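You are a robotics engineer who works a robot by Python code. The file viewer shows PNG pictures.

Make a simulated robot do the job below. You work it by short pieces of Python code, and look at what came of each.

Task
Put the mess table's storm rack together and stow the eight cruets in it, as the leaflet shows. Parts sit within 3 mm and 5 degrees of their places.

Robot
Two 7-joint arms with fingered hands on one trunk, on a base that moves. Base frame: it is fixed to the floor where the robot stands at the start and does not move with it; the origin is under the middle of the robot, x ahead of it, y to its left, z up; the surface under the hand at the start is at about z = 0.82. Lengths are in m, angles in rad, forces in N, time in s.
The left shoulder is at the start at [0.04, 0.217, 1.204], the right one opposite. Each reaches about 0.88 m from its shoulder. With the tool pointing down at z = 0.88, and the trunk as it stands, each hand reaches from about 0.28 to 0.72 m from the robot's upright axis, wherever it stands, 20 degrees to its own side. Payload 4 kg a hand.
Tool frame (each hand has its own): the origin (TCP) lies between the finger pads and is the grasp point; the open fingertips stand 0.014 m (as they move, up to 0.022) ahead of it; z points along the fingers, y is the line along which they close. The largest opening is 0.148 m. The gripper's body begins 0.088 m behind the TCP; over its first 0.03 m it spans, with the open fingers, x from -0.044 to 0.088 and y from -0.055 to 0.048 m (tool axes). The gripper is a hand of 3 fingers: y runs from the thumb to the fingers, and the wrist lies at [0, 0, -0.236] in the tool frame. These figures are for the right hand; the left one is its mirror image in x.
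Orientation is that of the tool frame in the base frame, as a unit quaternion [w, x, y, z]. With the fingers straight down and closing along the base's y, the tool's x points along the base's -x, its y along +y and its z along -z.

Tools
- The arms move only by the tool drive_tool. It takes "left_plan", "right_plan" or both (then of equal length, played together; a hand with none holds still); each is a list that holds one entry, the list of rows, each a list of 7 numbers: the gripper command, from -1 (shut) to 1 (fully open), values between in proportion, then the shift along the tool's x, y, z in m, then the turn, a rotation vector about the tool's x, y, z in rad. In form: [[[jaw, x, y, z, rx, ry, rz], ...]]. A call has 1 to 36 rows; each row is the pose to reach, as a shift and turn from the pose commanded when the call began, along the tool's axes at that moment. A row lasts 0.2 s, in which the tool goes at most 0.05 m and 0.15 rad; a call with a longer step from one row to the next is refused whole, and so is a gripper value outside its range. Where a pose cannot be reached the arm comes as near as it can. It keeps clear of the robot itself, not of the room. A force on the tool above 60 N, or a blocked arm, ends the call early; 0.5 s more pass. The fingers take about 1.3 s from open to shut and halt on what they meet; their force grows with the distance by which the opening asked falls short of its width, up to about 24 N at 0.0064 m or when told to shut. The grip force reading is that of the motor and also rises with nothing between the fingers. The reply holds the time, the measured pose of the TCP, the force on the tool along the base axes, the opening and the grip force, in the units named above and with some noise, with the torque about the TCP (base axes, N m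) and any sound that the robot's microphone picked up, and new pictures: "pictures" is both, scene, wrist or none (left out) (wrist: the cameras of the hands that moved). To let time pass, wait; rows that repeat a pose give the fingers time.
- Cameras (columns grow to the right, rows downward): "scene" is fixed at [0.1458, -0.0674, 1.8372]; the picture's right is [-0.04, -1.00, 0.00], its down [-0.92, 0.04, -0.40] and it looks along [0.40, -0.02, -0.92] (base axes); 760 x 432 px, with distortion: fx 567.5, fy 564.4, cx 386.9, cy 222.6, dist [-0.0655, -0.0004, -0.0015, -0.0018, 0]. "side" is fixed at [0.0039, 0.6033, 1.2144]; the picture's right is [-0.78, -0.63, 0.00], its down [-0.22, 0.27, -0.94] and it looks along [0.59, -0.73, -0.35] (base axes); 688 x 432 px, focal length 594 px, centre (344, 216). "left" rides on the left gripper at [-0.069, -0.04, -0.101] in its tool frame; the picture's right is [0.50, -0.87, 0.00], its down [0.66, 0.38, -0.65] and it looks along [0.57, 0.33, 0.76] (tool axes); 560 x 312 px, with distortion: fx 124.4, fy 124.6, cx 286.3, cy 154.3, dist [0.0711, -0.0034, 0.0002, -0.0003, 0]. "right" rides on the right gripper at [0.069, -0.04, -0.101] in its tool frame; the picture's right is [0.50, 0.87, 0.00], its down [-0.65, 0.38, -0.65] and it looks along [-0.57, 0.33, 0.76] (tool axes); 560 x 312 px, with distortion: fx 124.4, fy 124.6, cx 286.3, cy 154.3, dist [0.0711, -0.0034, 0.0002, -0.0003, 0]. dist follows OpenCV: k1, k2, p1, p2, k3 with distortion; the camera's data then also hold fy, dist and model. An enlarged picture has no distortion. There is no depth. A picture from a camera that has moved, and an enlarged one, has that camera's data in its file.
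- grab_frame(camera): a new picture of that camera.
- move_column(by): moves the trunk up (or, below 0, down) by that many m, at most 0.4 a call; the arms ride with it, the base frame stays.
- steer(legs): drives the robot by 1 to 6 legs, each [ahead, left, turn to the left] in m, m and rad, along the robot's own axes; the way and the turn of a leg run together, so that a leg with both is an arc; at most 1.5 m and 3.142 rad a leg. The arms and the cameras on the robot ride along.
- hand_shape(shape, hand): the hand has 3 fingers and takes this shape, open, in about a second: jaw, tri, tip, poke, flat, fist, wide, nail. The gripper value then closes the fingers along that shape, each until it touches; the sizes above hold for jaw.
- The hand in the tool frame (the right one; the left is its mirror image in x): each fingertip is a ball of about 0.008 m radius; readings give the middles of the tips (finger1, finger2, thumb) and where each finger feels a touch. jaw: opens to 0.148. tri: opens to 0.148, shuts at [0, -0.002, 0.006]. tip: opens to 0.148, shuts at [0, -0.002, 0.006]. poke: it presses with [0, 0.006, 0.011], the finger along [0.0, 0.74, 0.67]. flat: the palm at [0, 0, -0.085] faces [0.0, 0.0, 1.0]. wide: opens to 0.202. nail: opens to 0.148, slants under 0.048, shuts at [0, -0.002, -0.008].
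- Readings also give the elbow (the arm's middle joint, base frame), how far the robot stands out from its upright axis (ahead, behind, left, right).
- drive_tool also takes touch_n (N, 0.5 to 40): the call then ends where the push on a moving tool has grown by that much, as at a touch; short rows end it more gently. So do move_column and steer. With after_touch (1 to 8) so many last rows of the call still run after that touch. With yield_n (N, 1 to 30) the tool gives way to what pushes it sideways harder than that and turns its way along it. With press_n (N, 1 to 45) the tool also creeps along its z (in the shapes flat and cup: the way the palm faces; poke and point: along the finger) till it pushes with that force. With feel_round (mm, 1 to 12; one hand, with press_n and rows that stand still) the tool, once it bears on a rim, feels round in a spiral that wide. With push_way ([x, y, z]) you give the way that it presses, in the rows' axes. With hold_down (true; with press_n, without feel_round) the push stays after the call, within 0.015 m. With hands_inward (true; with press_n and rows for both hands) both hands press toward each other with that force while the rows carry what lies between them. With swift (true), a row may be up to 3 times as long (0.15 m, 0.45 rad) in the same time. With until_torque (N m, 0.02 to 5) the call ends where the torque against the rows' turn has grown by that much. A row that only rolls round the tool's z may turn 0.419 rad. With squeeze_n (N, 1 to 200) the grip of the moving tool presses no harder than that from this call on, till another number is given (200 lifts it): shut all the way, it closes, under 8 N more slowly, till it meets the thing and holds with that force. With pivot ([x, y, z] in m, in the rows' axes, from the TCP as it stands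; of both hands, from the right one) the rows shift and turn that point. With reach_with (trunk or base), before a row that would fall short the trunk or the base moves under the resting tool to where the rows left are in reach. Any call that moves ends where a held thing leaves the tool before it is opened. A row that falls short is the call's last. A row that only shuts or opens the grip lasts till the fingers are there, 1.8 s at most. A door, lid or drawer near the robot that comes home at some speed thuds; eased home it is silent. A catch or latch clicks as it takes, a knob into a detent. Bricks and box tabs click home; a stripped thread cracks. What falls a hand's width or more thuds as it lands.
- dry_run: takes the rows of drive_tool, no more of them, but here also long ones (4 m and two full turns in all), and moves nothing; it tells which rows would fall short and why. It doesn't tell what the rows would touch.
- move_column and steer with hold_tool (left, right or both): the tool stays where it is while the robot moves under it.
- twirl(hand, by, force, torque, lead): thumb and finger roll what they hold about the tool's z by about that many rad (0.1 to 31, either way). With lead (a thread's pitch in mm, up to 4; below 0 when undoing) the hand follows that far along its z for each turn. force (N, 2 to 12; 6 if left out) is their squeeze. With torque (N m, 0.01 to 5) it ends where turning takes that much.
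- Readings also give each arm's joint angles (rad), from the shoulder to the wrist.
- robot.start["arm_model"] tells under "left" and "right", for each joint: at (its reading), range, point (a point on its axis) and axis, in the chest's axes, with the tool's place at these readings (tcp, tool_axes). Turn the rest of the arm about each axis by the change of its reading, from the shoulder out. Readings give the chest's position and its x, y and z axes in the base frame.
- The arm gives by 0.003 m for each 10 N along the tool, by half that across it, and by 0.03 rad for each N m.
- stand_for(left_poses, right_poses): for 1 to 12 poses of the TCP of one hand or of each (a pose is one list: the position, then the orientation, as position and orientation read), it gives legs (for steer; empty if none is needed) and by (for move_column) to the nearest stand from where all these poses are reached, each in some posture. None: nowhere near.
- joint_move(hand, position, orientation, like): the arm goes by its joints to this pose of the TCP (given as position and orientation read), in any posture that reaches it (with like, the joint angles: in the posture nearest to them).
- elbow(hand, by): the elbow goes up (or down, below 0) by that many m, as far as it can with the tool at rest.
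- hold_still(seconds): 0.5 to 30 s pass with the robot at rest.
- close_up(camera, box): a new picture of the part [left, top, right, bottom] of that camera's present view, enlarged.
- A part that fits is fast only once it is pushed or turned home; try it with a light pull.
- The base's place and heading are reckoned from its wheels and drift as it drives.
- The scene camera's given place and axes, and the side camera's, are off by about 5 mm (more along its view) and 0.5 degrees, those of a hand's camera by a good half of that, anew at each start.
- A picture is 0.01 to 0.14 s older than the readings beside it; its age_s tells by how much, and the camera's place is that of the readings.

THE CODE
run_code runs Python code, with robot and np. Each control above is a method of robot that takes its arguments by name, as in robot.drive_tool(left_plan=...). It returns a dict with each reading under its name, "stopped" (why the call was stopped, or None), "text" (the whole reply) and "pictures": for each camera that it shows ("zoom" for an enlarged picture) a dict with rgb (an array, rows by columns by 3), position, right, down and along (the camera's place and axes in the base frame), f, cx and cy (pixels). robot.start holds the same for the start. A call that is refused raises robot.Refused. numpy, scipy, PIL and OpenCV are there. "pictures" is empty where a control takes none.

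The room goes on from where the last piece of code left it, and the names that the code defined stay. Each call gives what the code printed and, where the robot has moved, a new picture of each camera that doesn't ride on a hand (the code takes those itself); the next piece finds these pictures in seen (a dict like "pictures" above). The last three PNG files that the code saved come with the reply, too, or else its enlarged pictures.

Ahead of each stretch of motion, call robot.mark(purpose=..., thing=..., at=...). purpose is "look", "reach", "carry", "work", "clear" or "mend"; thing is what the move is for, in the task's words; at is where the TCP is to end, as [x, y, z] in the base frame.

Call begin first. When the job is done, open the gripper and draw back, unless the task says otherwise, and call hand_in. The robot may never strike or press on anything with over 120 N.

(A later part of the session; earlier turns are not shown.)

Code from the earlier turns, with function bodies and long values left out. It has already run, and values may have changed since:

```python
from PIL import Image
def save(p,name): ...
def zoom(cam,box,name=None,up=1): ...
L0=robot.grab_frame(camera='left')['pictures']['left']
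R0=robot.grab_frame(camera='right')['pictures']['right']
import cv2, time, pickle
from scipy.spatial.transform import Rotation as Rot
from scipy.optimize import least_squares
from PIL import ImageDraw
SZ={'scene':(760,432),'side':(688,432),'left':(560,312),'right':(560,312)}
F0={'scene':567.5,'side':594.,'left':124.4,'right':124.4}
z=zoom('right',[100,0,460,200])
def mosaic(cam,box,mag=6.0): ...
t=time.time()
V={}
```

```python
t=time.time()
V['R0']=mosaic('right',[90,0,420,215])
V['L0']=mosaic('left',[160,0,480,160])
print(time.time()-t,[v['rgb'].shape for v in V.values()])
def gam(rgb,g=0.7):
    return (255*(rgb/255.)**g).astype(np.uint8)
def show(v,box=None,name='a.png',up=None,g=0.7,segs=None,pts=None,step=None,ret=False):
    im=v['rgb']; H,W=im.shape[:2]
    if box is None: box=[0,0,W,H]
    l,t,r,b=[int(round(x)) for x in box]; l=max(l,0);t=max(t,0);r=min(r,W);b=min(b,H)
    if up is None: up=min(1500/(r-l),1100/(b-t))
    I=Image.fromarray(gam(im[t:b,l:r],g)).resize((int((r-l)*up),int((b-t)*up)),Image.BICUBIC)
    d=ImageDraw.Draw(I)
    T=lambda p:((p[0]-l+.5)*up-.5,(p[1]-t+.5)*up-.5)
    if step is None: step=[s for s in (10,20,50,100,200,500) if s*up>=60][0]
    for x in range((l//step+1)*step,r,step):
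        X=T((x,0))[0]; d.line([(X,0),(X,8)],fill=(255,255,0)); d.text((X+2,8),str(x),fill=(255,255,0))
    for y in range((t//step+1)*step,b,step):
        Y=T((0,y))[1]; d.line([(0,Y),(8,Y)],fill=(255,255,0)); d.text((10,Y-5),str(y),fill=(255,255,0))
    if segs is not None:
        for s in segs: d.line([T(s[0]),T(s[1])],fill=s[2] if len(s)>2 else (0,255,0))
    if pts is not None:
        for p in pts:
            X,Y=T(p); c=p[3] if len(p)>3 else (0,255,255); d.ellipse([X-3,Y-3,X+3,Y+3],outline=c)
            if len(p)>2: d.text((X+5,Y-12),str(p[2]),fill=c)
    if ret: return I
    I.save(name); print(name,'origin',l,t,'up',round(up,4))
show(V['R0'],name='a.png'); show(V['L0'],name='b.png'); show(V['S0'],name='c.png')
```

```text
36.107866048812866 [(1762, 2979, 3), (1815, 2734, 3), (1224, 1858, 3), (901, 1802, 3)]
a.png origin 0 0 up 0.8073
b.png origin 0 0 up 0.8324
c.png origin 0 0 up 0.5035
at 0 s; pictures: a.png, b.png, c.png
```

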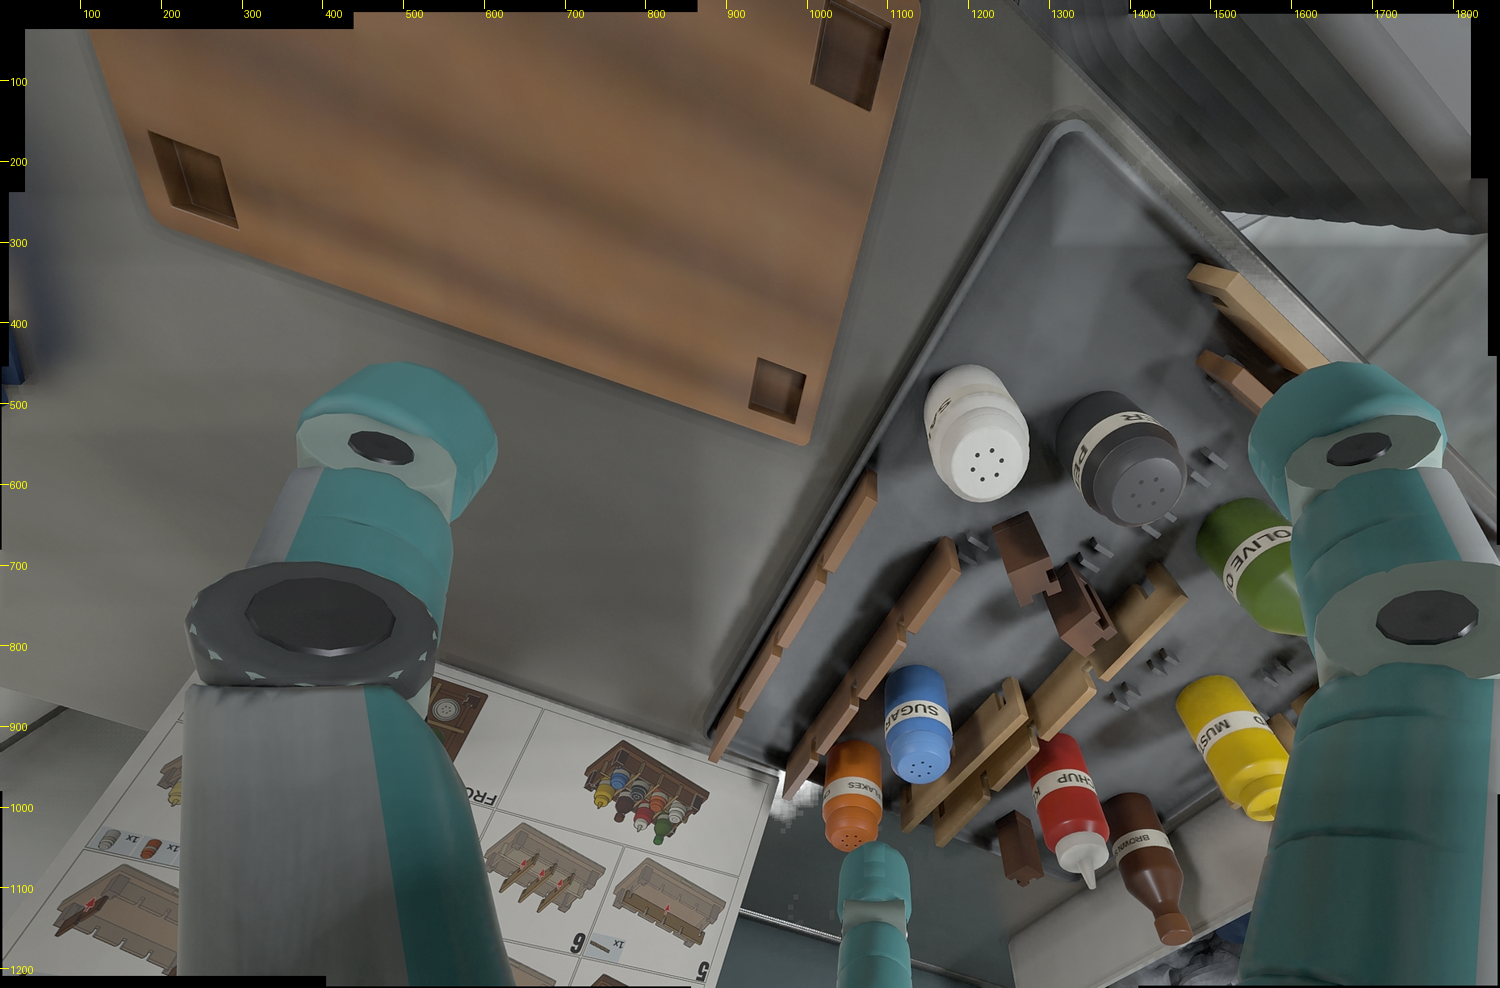

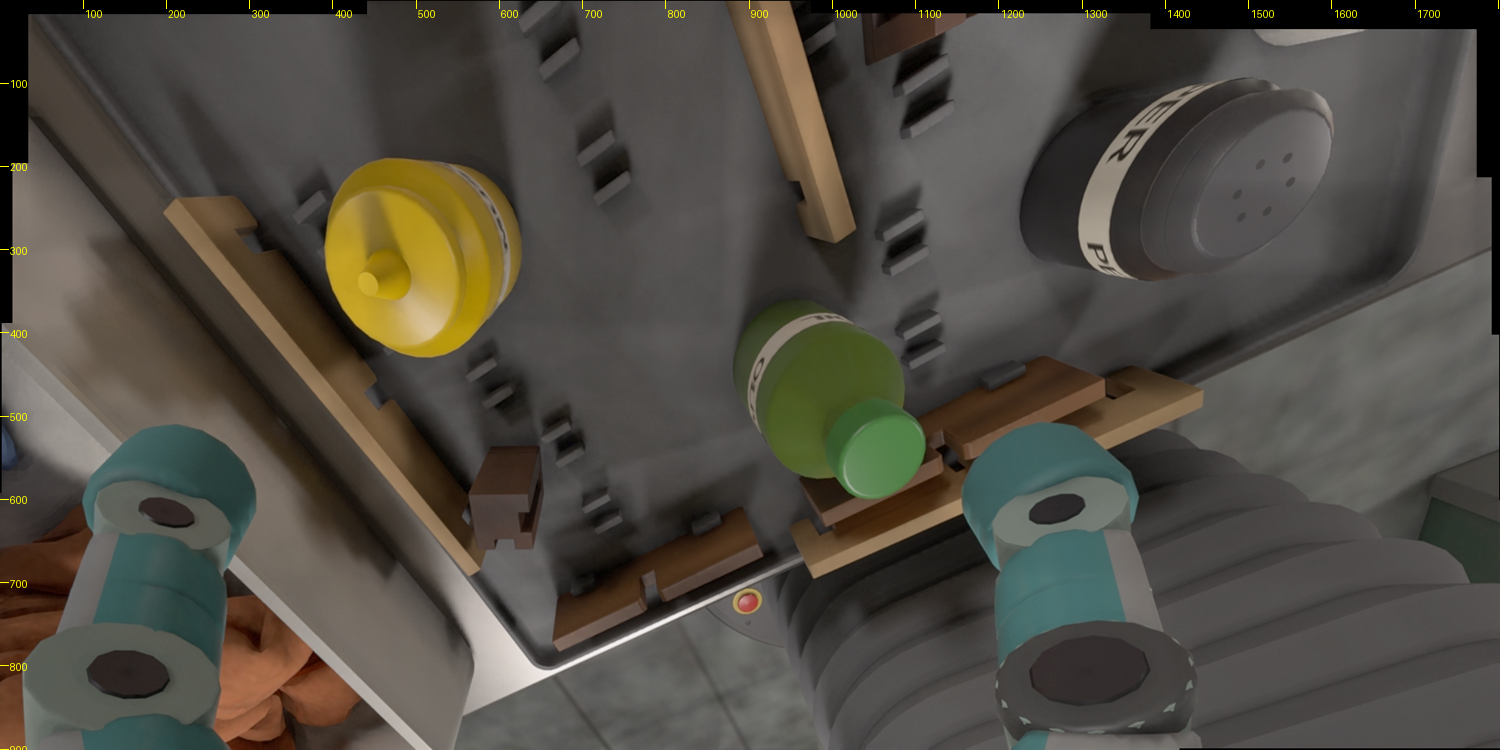

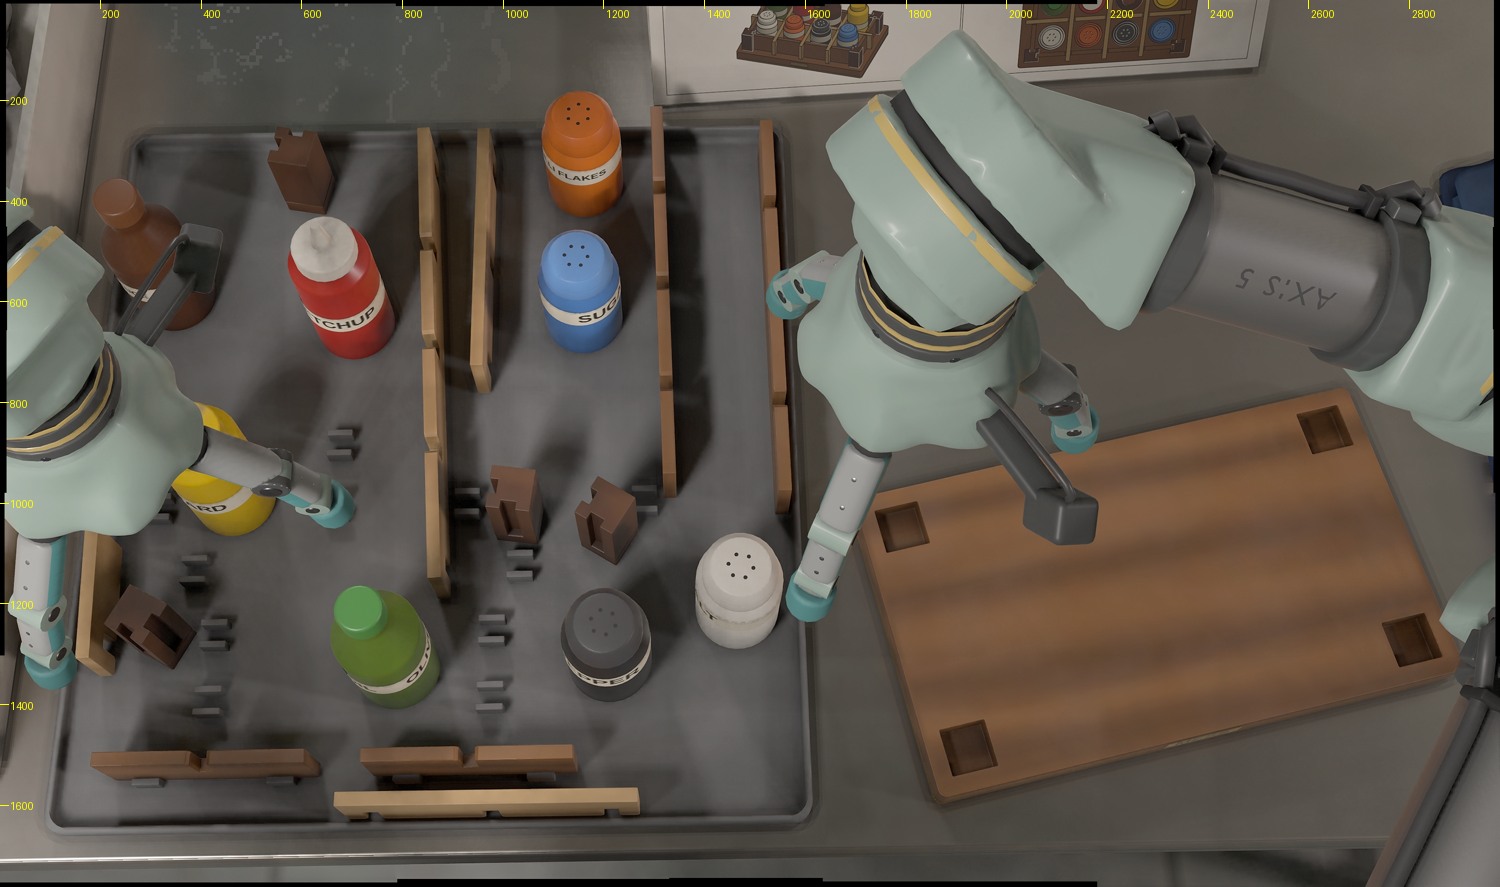

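```python
show(V['D0'],name='a.png',box=[0,200,2500,1815],up=0.7); show(V['S0'],box=[100,900,1650,1680],name='b.png',up=1.0); show(V['S0'],box=[150,150,1650,900],name='c.png',up=1.0)
```

```text
a.png origin 0 200 up 0.7
b.png origin 100 900 up 1.0
c.png origin 150 150 up 1.0
at 0 s; pictures: a.png, b.png, c.png
```

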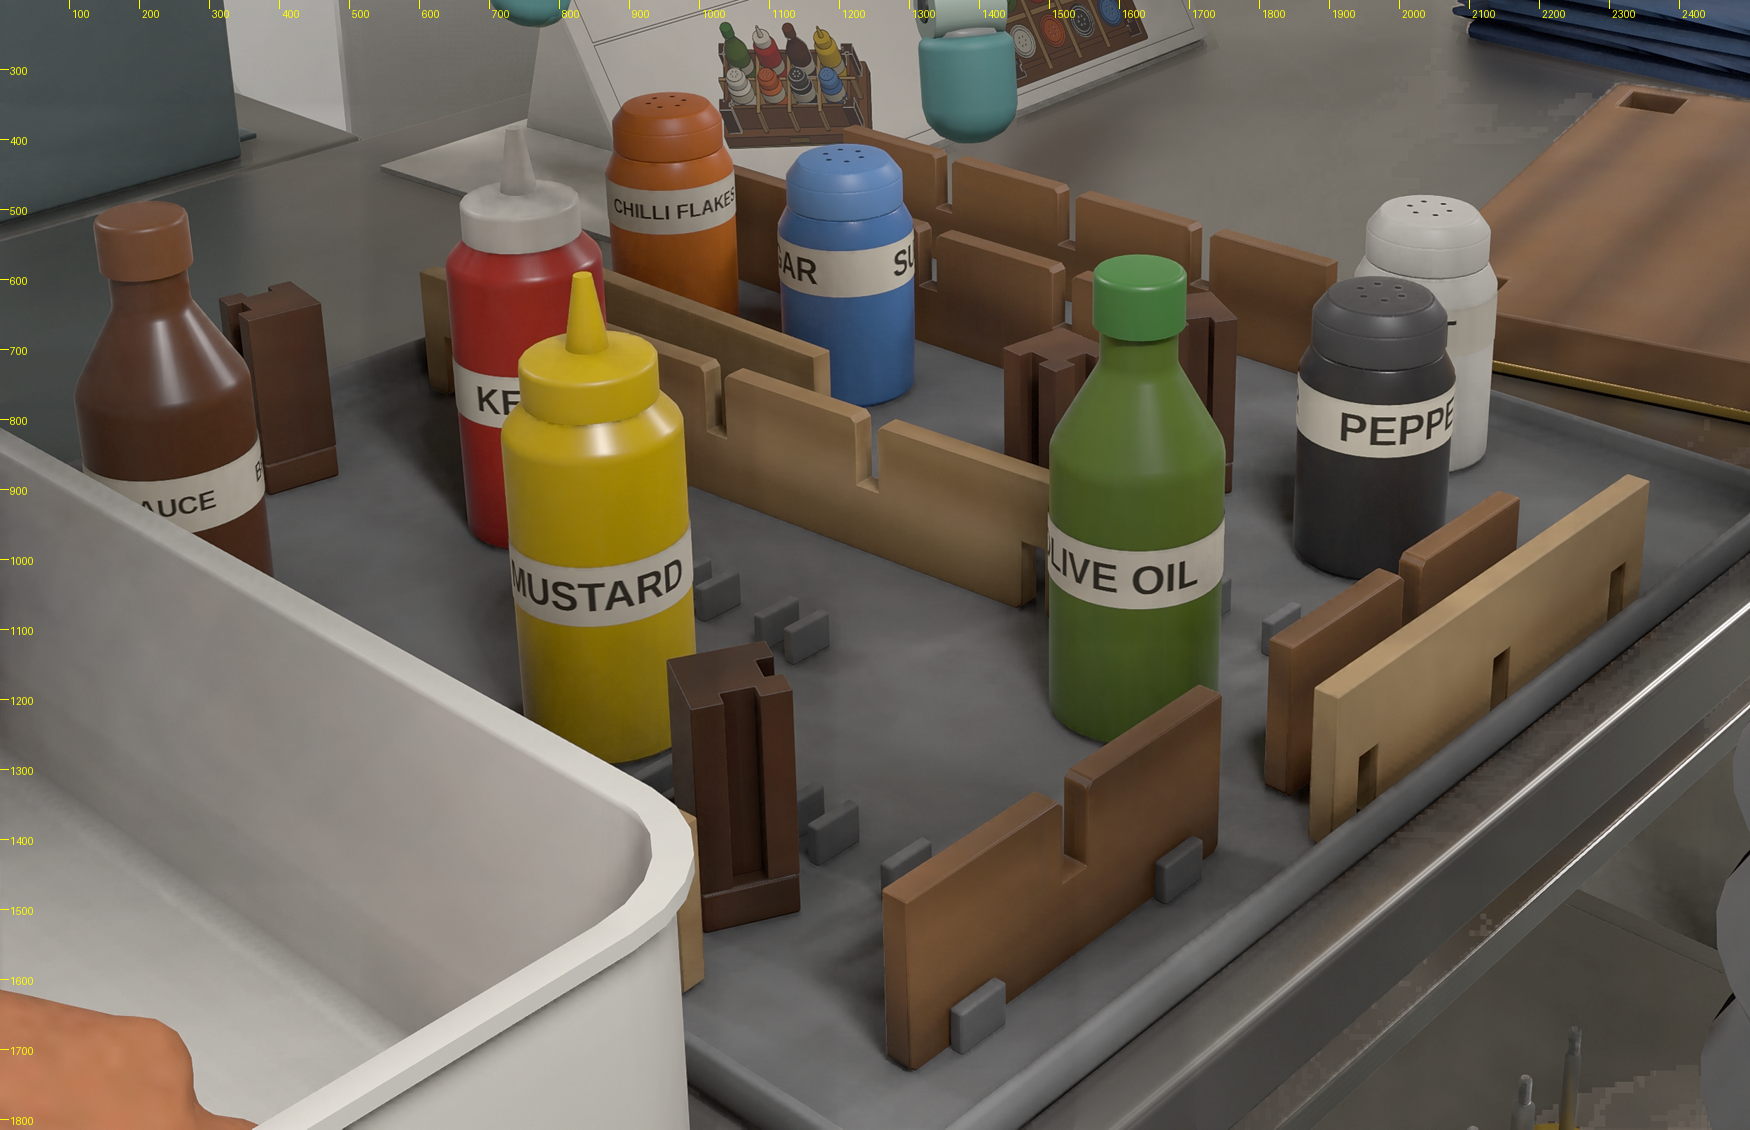

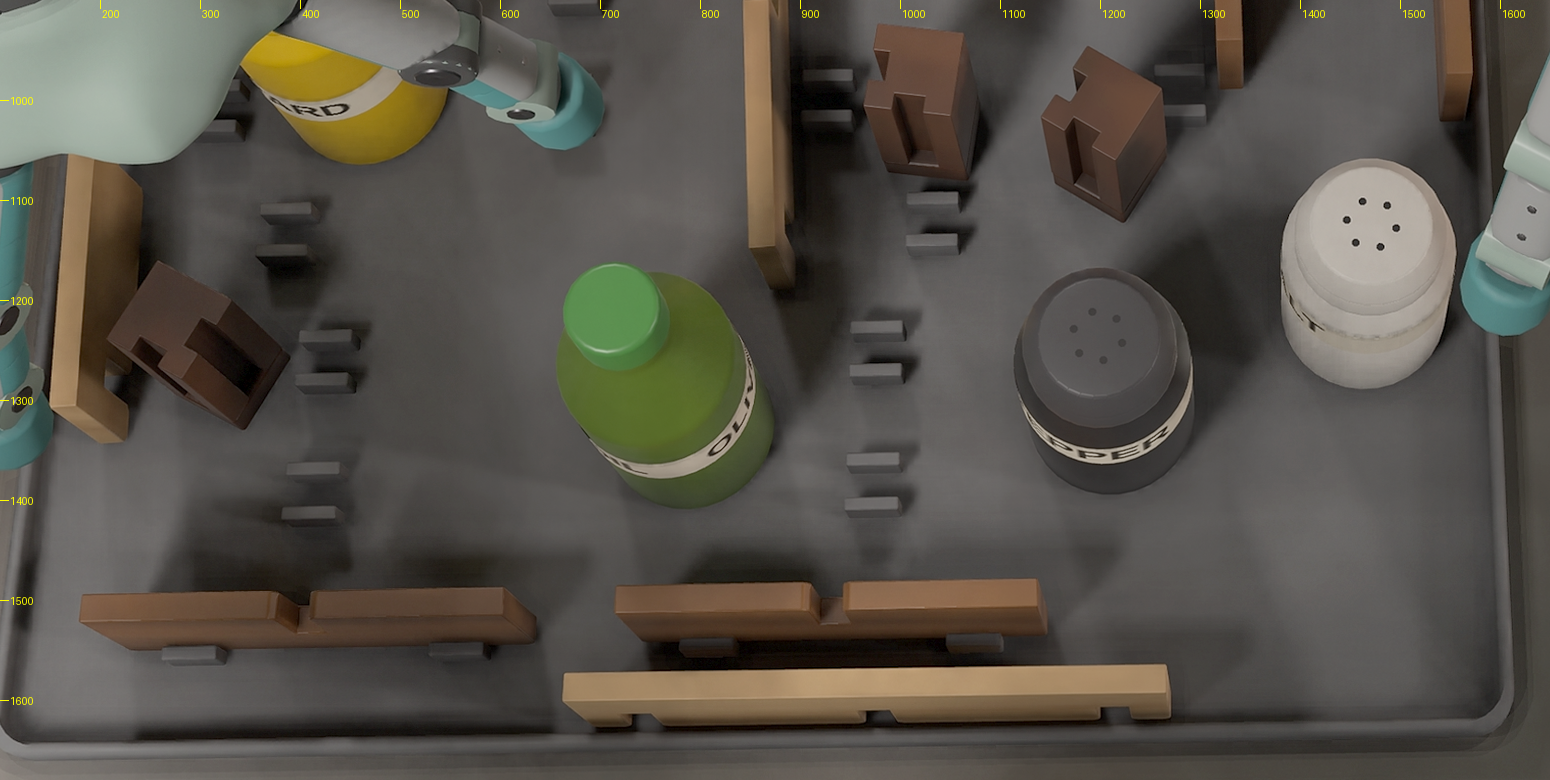

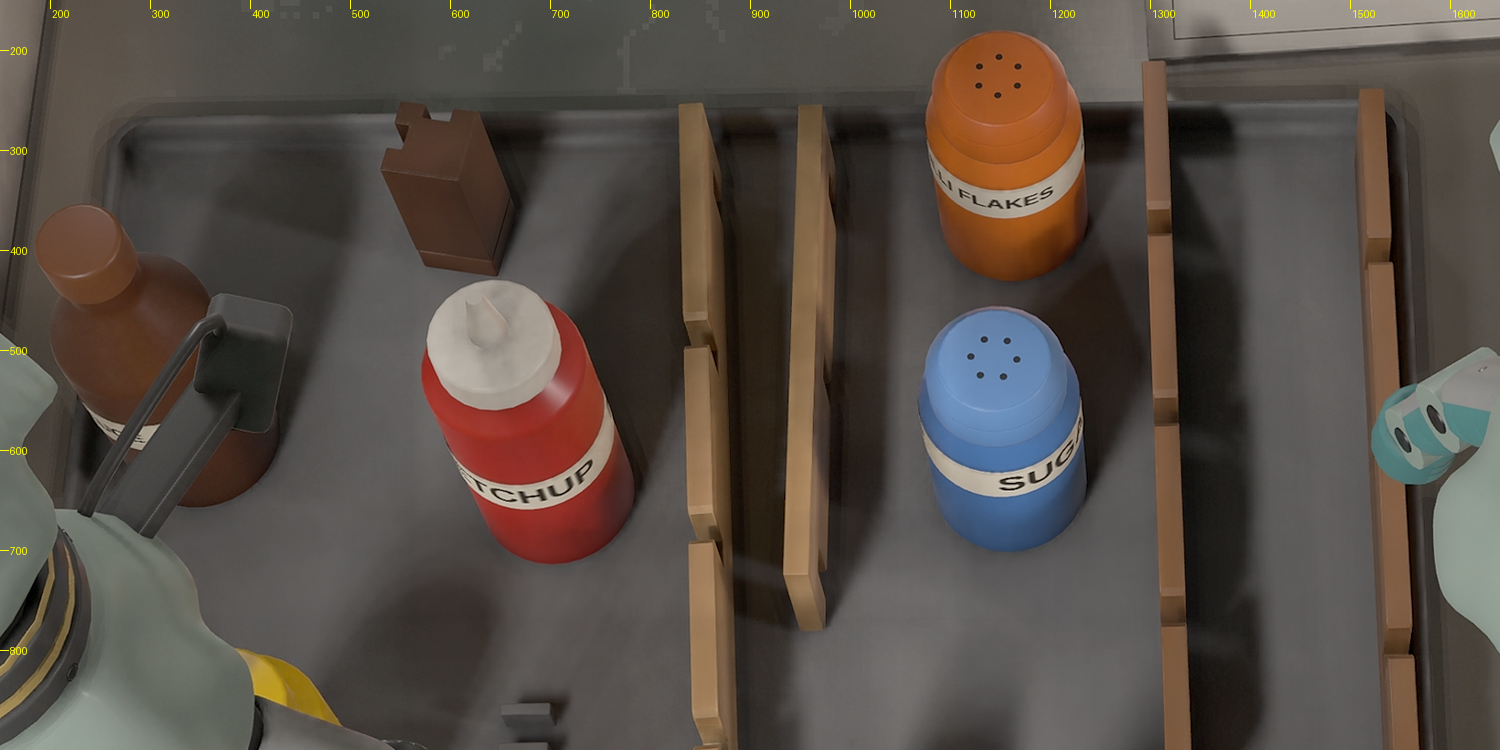

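```python
CAL={c:np.zeros(6) for c in SZ}   # [dpos (camera axes), rotvec (camera axes)]
def axes(v):
    A=np.array([v['right'],v['down'],v['along']]).T
    u,_,vt=np.linalg.svd(A); return u@vt
def campose(v,cal=None):
    c=(cal or CAL)[v['cam']]; A=axes(v)
    p=v['position']+A@c[:3]; A=A@Rot.from_rotvec(c[3:6]).as_matrix()
    if 'dv' in v:
        p=p+v['dv'][:3]; A=Rot.from_rotvec(v['dv'][3:]).as_matrix()@A
    return p,A
def proj(v,P,cal=None,pose=None):
    p,A=pose or campose(v,cal); q=(np.asarray(P,float)-p)@A
    return np.stack([v['f']*q[...,0]/q[...,2]+v['cx'],v['f']*q[...,1]/q[...,2]+v['cy']],-1)
def ray(v,uv):
    p,A=campose(v); d=A@np.array([(uv[0]-v['cx'])/v['f'],(uv[1]-v['cy'])/v['f'],1]); return p,d/np.linalg.norm(d)
def onz(v,uv,z):
    p,d=ray(v,uv); return p+d*(z-p[2])/d[2]
def tri(obs):
    M=np.zeros((3,3));b=np.zeros(3)
    for k,uv in obs.items():
        p,d=ray(V[k],uv); Q=np.eye(3)-np.outer(d,d); M+=Q;b+=Q@p
    return np.linalg.solve(M,b)
d=lambda x,y:(x/0.7,y/0.7+200); r_=lambda x,y:(x/.8073,y/.8073); l_=lambda x,y:(x/.8324,y/.8324); sb=lambda x,y:(x+100,y+900); sc=lambda x,y:(x+150,y+150); s_=lambda x,y:(x/.5035,y/.5035)
PT={
'white':{'S0':sb(1371.3,223.7),'D0':d(1429,208),'R0':r_(987,464.5)},
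'black':{'S0':sb(1097.7,335.5),'D0':d(1379,291.5),'R0':r_(1146.5,492.5),'L0':l_(1264,188)},
'green':{'S0':sb(612,309),'D0':d(1139,270),'L0':l_(882,456)},
'blue':{'S0':sc(993.7,357.7),'D0':d(844,155),'R0':r_(922,768)},
'orange':{'S0':sc(998.3,75.7),'D0':d(667,100.5),'R0':r_(852,841)},
'brown':{'S0':sc(79,241),'D0':d(141,215)},
'red':{'S0':sc(474,303),'D0':d(514,128),'R0':r_(1092,887)},
'yellow':{'D0':d(582,274),'L0':l_(368,283)},
'e1_a':{'S0':sb(80,620),'D0':d(907,902),'L0':l_(558,650)},
'e1_b':{'S0':sb(503,613),'D0':d(1221,694),'L0':l_(763,555)},
'd1_a':{'S0':sb(563,700),'D0':d(1337,696),'L0':l_(814,577)},
'd1_b':{'S0':sb(1168,691),'D0':d(1649,481),'L0':l_(1203,405),'R0':r_(1240,272)},
'p1_a':{'S0':sb(158,261),'D0':d(667,660),'L0':l_(469,490)},
'p1_b':{'S0':sb(107,339),'D0':d(692,709),'L0':l_(469,547)},
'sFL1':{'S0':s_(875,508),'R0':r_(797,424)},
'sFL3':{'S0':s_(929,544),'R0':r_(758,357)},
'sFR1':{'S0':s_(1297,412),'R0':r_(239,230)},
'sFR3':{'S0':s_(1353,446),'R0':r_(147,130),'D0':d(1687,98)},
'lr2a':{'S0':sb(1447,74),'D0':d(1331,264),'R0':r_(852,474)},
}
PT.pop('lr2a')
names=list(PT); X0=np.array([tri(PT[n]) for n in names])
SIG={'scene':(0.005,0.005,0.008,.0087,.0087,.0087),'side':(0.005,0.005,0.008,.0087,.0087,.0087),'left':(.003,.003,.004,.005,.005,.005),'right':(.003,.003,.004,.005,.005,.005)}
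cams=list(SZ)
def res(x):
    cal={c:x[6*i:6*i+6] for i,c in enumerate(cams)}; X=x[24:].reshape(-1,3); r=[]
    for n,P in zip(names,X):
        for k,uv in PT[n].items(): r+=list((proj(V[k],P,cal)-uv)/1.5)
    for c in cams: r+=list(cal[c]/SIG[c])
    return np.array(r)
s=least_squares(res,np.r_[np.zeros(24),X0.ravel()],loss='soft_l1',x_scale=0.001)
for i,c in enumerate(cams): CAL[c]=s.x[6*i:6*i+6]; print(c,CAL[c])
XP=dict(zip(names,s.x[24:].reshape(-1,3)))
for n in names: print(n,XP[n],{k:np.round(proj(V[k],XP[n])-uv,1).tolist() for k,uv in PT[n].items()})
```

```text
scene [ 0.0008 -0.0035 -0.002   0.0007 -0.001   0.0021]
side [-0.0003  0.002  -0.0021  0.0011  0.0022 -0.0014]
left [ 0.0018  0.0012 -0.0029  0.0006  0.0004 -0.0019]
right [ 0.001  -0.0007  0.0059  0.0008 -0.0014 -0.    ]
white [ 0.4167 -0.11    0.9158] {'S0': [0.4, 0.4], 'D0': [-0.3, -0.0], 'R0': [0.2, 0.4]}
black [ 0.3881 -0.0324  0.9158] {'S0': [-0.2, 0.0], 'D0': [0.6, 0.5], 'R0': [1.7, 0.7], 'L0': [0.1, -0.9]}
green [0.3889 0.094  0.9615] {'S0': [-0.3, -0.5], 'D0': [-0.1, 0.4], 'L0': [0.7, 0.2]}
blue [ 0.6131 -0.0213  0.9165] {'S0': [0.3, 1.2], 'D0': [-0.6, -0.2], 'R0': [-0.5, 0.7]}
orange [ 0.712  -0.0244  0.9171] {'S0': [0.3, 0.7], 'D0': [-0.8, -0.6], 'R0': [-0.2, -0.8]}
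brown [0.6403 0.2435 0.962 ] {'S0': [-0.2, -0.3], 'D0': [0.2, 0.1]}
red [0.6147 0.1266 0.9641] {'S0': [-0.3, -3.2], 'D0': [0.7, 0.4], 'R0': [1.8, -0.9]}
yellow [0.4992 0.1981 0.9648] {'D0': [0.1, 0.0], 'L0': [-0.1, -0.0]}
e1_a [0.3297 0.2566 0.8718] {'S0': [0.1, 1.2], 'D0': [-0.4, -0.3], 'L0': [0.0, -0.6]}
e1_b [0.3269 0.1381 0.8716] {'S0': [-0.1, 0.5], 'D0': [0.1, -0.3], 'L0': [-0.5, -0.8]}
d1_a [0.3025 0.1202 0.8719] {'S0': [0.0, -0.6], 'D0': [0.6, -0.0], 'L0': [-0.9, 0.1]}
d1_b [ 0.2979 -0.0479  0.8711] {'S0': [-0.2, 0.2], 'D0': [-0.1, -0.4], 'L0': [-0.3, 1.1], 'R0': [-2.2, -0.2]}
p1_a [0.4282 0.2378 0.8896] {'S0': [0.8, -0.4], 'D0': [0.1, 0.2], 'L0': [-0.8, 0.9]}
p1_b [0.4057 0.2505 0.89  ] {'S0': [-0.1, -0.2], 'D0': [-0.6, 0.0], 'L0': [9.6, 0.2]}
sFL1 [ 0.4655 -0.1949  0.858 ] {'S0': [0.1, 1.7], 'R0': [-0.9, 4.0]}
sFL3 [ 0.4479 -0.2278  0.8405] {'S0': [-0.4, -0.9], 'R0': [0.2, -1.6]}
sFR1 [ 0.5224 -0.4655  0.8426] {'S0': [0.2, 0.5], 'R0': [-0.2, 0.6]}
sFR3 [ 0.4983 -0.4946  0.8458] {'S0': [-0.2, -2.0], 'R0': [0.5, -1.3], 'D0': [0.3, 0.1]}
at 0 s; pictures: none, as the robot has not moved
```

```python
S=V['S0']
def o(uv,z): return onz(S,uv,z)
zt=0.872
B0={'LR1':(sc(1371,90),sb(1455,74)),'LR2':(sc(1154,62),sb(1228,40)),'SP':(sc(691,104),sb(762,247)),'D2':(sc(810,105),sc(797,574)),'D1':(sb(563,687),sb(1168,678)),'E1':(sb(81,607),sb(503,600)),'E2':(sb(615,599),sb(1037,592))}
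for k,(a,b) in B0.items():
    A,Bq=o(a,zt),o(b,zt); print(k,A,Bq,np.linalg.norm(A-Bq),np.degrees(np.arctan2(*(A-Bq)[[1,0]])))
A=onz(V['L0'],l_(171,206),zt);Bq=o(sb(62,405),zt); print('D3',A,Bq,np.linalg.norm(A-Bq))
for k,c in {'P1':[sb(158,261),sb(230,298),sb(179,376),sb(107,339)],'P2':[sb(877,24),sb(963,33),sb(951,114),sb(864,105)],'P3':[sb(1087,46),sb(1162,88),sb(1116,160),sb(1041,117)],'P4':[sc(381,170),sc(460,180),sc(479,112),sc(400,102)]}.items():
    Q=np.array([o(u,0.890) for u in c]); print(k,Q.mean(0),[ (round(np.linalg.norm(Q[i]-Q[i-1]),4),round(np.degrees(np.arctan2(*(Q[i]-Q[i-1])[[1,0]])),1)) for i in range(4)])
show(S,box=[1650,720,2979,1650],name='a.png',up=1.2)
```

```text
LR1 [ 0.7291 -0.1447  0.872 ] [ 0.4748 -0.1394  0.872 ] 0.2543555804461403 -1.1878737579075702
LR2 [ 0.7428 -0.0737  0.872 ] [ 0.4884 -0.0719  0.872 ] 0.25443495611037575 -0.4008394230152567
SP [0.7333 0.0789 0.872 ] [0.4301 0.067  0.872 ] 0.3034792892085192 2.235654951264674
D2 [0.7313 0.0398 0.872 ] [0.5639 0.043  0.872 ] 0.16741277332886517 -1.0946701498704812
D1 [0.3059 0.1204 0.872 ] [ 0.3013 -0.0481  0.872 ] 0.16847651565632768 88.43743331265021
E1 [0.3336 0.2567 0.872 ] [0.3306 0.1382 0.872 ] 0.11852443675135516 88.54048234980954
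E2 [0.3296 0.1067 0.872 ] [ 0.3266 -0.012   0.872 ] 0.11868885308793127 88.5404146253745
D3 [0.5573 0.2729 0.872 ] [0.3916 0.2676 0.872 ] 0.1657881239356985
P1 [0.4109 0.2335 0.89  ] [(np.float64(0.0256), np.float64(-29.3)), (np.float64(0.0246), np.float64(-118.7)), (np.float64(0.0255), np.float64(150.2)), (np.float64(0.0243), np.float64(61.5))]
P2 [0.477  0.0208 0.89  ] [(np.float64(0.0253), np.float64(-8.5)), (np.float64(0.0257), np.float64(-98.7)), (np.float64(0.0252), np.float64(171.6)), (np.float64(0.0257), np.float64(81.4))]
P3 [ 0.4643 -0.0341  0.89  ] [(np.float64(0.0255), np.float64(-33.1)), (np.float64(0.0258), np.float64(-122.7)), (np.float64(0.0256), np.float64(146.8)), (np.float64(0.0257), np.float64(57.0))]
P4 [0.7123 0.1596 0.89  ] [(np.float64(0.0254), np.float64(169.2)), (np.float64(0.0259), np.float64(-100.6)), (np.float64(0.0254), np.float64(-11.3)), (np.float64(0.0261), np.float64(79.4))]
a.png origin 1650 720 up 1.2
at 0 s; pictures: a.png
```

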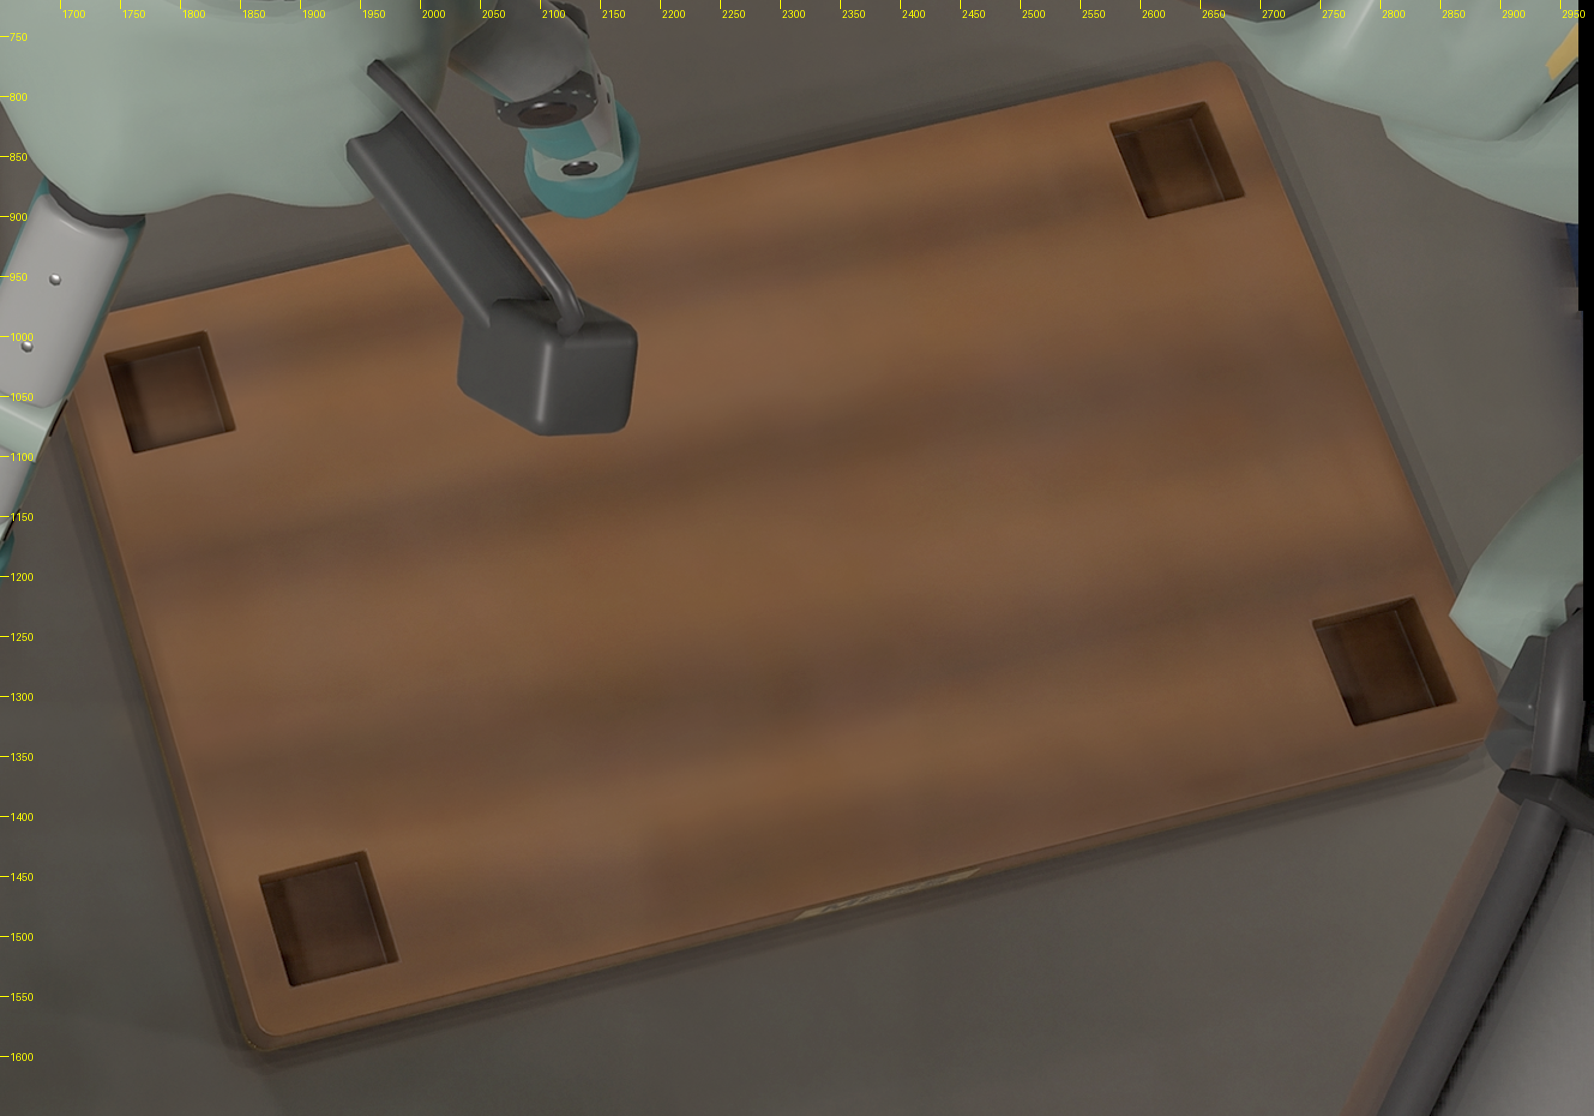

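```python
G=dict(z0=0.8265,zb=0.844,H=0.045,T=0.008,NW=0.0095,ND=0.0225,NDd=0.0225,LE=0.1186,LD=0.168,LL=0.2544,LS=0.3035,pitch=0.0655,dn=0.0665,sn=0.1345,
       PW=0.0256,PH=0.064,PF=0.010,GW=0.009,GD=0.0065,sa=0.0665,sb=0.1345,SW=0.027,SD=0.010,BW=0.178,BL=0.314)
def kind(n): return {'L':'long','S':'spine','D':'div','E':'end','P':'post','B':'base'}[n[0]]
def bspec(k,G):
    p=G['pitch']
    return {'long':(G['LL'],[-p,0,p],[]),'spine':(G['LS'],[-p,0,p],[-G['sn'],G['sn']]),'div':(G['LD'],[],[-G['dn'],0,G['dn']]),'end':(G['LE'],[0],[])}[k]
def geom(k,G):
    """edges (n,2,3) and boxes (m,2,3) in the part's frame (origin: middle of the underside; base: middle of the top)"""
    E=[];Bx=[]
    if k=='post':
        w=G['PW']/2;g=G['GW']/2;dd=w-G['GD'];h=G['PH'];f=G['PF']
        P=[(-w,-w),(w,-w),(w,-g),(dd,-g),(dd,g),(w,g),(w,w),(g,w),(g,dd),(-g,dd),(-g,w),(-w,w)]
        for i in range(len(P)):
            E.append([(*P[i-1],h),(*P[i],h)]); E.append([(*P[i],f+.001),(*P[i],h)])
        Q=[(-w,-w),(w,-w),(w,w),(-w,w)]
        for i in range(4): E.append([(*Q[i-1],0),(*Q[i],0)])
        Bx=[[(-w,-w,0),(w,w,f)],[(-w,-w,0),(dd,dd,h)],[(-w,-w,0),(w,-g,h)],[(-w,-w,0),(-g,w,h)],[(g,g,0),(w,w,h)]]
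    elif k=='base':
        s=G['SW']/2
        for a in (-1,1):
            for b in (-1,1):
                Q=[(a*G['sa']+i*s,b*G['sb']+j*s,0) for i,j in ((-1,-1),(1,-1),(1,1),(-1,1))]
                for i in range(4): E.append([Q[i-1],Q[i]])
        w,l=G['BW']/2,G['BL']/2;c=.008
        E+=[[(w,-l+c,0),(w,l-c,0)],[(-w,-l+c,0),(-w,l-c,0)],[(-w+c,l,0),(w-c,l,0)],[(-w+c,-l,0),(w-c,-l,0)]]
        Bx=[[(-w,-l,-0.022),(w,l,0)]]
    else:
        L,up,dn=bspec(k,G);h=G['H'];t=G['T']/2;n=G['NW']/2
        P=[(-L/2,0)]
        for c in dn: P+=[(c-n,0),(c-n,G['NDd']),(c+n,G['NDd']),(c+n,0)]
        P+=[(L/2,0),(L/2,h)]
        for c in up[::-1]: P+=[(c+n,h),(c+n,h-G['ND']),(c-n,h-G['ND']),(c-n,h)]
        P+=[(-L/2,h)]
        for i in range(len(P)):
            a,b=P[i-1],P[i]
            for s in (-t,t): E.append([(a[0],s,a[1]),(b[0],s,b[1])])
            if abs(b[0])>L/2-1e-6 or 0.001<b[1]<h-.001: E.append([(b[0],-t,b[1]),(b[0],t,b[1])])
        cuts=sorted([(c,0,h-G['ND']) for c in up]+[(c,G['NDd'],h) for c in dn]); x=-L/2
        for c,z0,z1 in cuts:
            Bx+=[[(x,-t,0),(c-n,t,h)],[(c-n-.001,-t,z0),(c+n+.001,t,z1)]]; x=c+n
        Bx.append([(x,-t,0),(L/2,t,h)])
    return np.array(E,float),np.array(Bx,float)
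def Tm(p,R):
    T=np.eye(4);T[:3,:3]=R;T[:3,3]=p;return T
def Rz(a): return Rot.from_euler('z',a).as_matrix()
def app(T,P): return np.asarray(P,float)@T[:3,:3].T+T[:3,3]
O={}
for k,(a,b) in B0.items():
    A,Bq=o(a,zt),o(b,zt); c=(A+Bq)/2; O[k]=np.array([c[0],c[1],np.arctan2(*(A-Bq)[[1,0]])])
O['D3']=np.array([0.4755,0.2702,np.radians(1.8)])
O['P1']=np.array([0.4109,0.2335,np.radians(150.8)]);O['P2']=np.array([0.477,0.0208,np.radians(81.4)]);O['P3']=np.array([0.4643,-0.0341,np.radians(57)]);O['P4']=np.array([0.7123,0.1596,np.radians(-11)])
sk=[o((1650+x/1.2,720+y/1.2),0.844) for x,y in ((170,392),(1177,160),(1384,661),(328,918))]
print(np.array(sk)); c=np.mean(sk,0); vv=sk[0]-sk[1]+sk[3]-sk[2]; uu=sk[0]+sk[1]-sk[2]-sk[3]
O['B']=np.array([c[0],c[1],np.arctan2(vv[1],vv[0])-np.pi/2]); G['sb']=np.linalg.norm(vv)/4; G['sa']=np.linalg.norm(uu)/4; print(O['B'],G['sa'],G['sb'])
G['sn']=G['sb'];G['dn']=G['sa']
def opose(n,O=O,G=G): return Tm([O[n][0],O[n][1],G['zb'] if n=='B' else G['z0']],Rz(O[n][2]))
CRU={n:XP[n].copy() for n in ['white','black','blue','orange','green','brown','red','yellow']}
def cru_boxes():
    out=[]
    for n,c in CRU.items():
        for a in (0,np.pi/6,np.pi/3):
            T=Tm([c[0],c[1],G['z0']],Rz(a)); h=c[2]-G['z0']
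            out.append((T,np.array([[(-.02,-.02,0),(.02,.02,min(h,0.105))],[(-.012,-.012,0),(.012,.012,h)]])))
    return out
def visible(P,cp,solids,eps=0.0004):
    vis=np.ones(len(P),bool)
    for T,Bx in solids:
        Ti=np.linalg.inv(T); a=app(Ti,P); dvec=app(Ti,cp)-a; dvec[np.abs(dvec)<1e-12]=1e-12
        for b in Bx:
            t0=(b[0]+eps-a)/dvec; t1=(b[1]-eps-a)/dvec
            lo=np.minimum(t0,t1).max(1); hi=np.maximum(t0,t1).min(1)
            vis&=~((hi>lo)&(hi>0)&(lo<1))
    return vis
def samples(k,G,step=0.003,trim=0.0018):
    E,_=geom(k,G); idx=[];ts=[]
    for i,(a,b) in enumerate(E):
        L=np.linalg.norm(b-a); n=max(2,int(min(L/step,18)))
        tr=min(trim/L,0.3)
        for t in np.linspace(tr,1-tr,n): idx.append(i);ts.append(t)
    return np.array(idx),np.array(ts)
def overlay(v,objs,extra=(),G=G):
    sol=[(T,geom(kind(n),G)[1]) for n,T in objs.items()]+list(extra); p,A=campose(v); segs=[]
    for n,T in objs.items():
        E,_=geom(kind(n),G)
        for a,b in E:
            m=max(2,int(np.linalg.norm(b-a)/0.003)); P=app(T,np.linspace(a,b,m+1)); mid=(P[1:]+P[:-1])/2
            ok=visible(mid,p,sol)&((mid-p)@A[:,2]>0.02); uv=proj(v,P,pose=(p,A))
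            segs+=[(uv[i],uv[i+1]) for i in range(m) if ok[i]]
    return segs
objs=lambda:{n:opose(n) for n in O}
show(S,box=[100,150,2979,1680],segs=overlay(S,objs(),cru_boxes()),name='a.png',up=0.62)
show(V['D0'],box=[0,200,2500,1815],segs=overlay(V['D0'],objs(),cru_boxes()),name='b.png',up=0.6)
```

```text
[[ 0.4579 -0.2121  0.844 ]
 [ 0.5097 -0.4799  0.844 ]
 [ 0.376  -0.5058  0.844 ]
 [ 0.3242 -0.238   0.844 ]]
[ 0.4169 -0.3589  0.1911] 0.06809114721205671 0.1363656757766084
a.png origin 100 150 up 0.62
b.png origin 0 200 up 0.6
at 0 s; pictures: a.png, b.png
```

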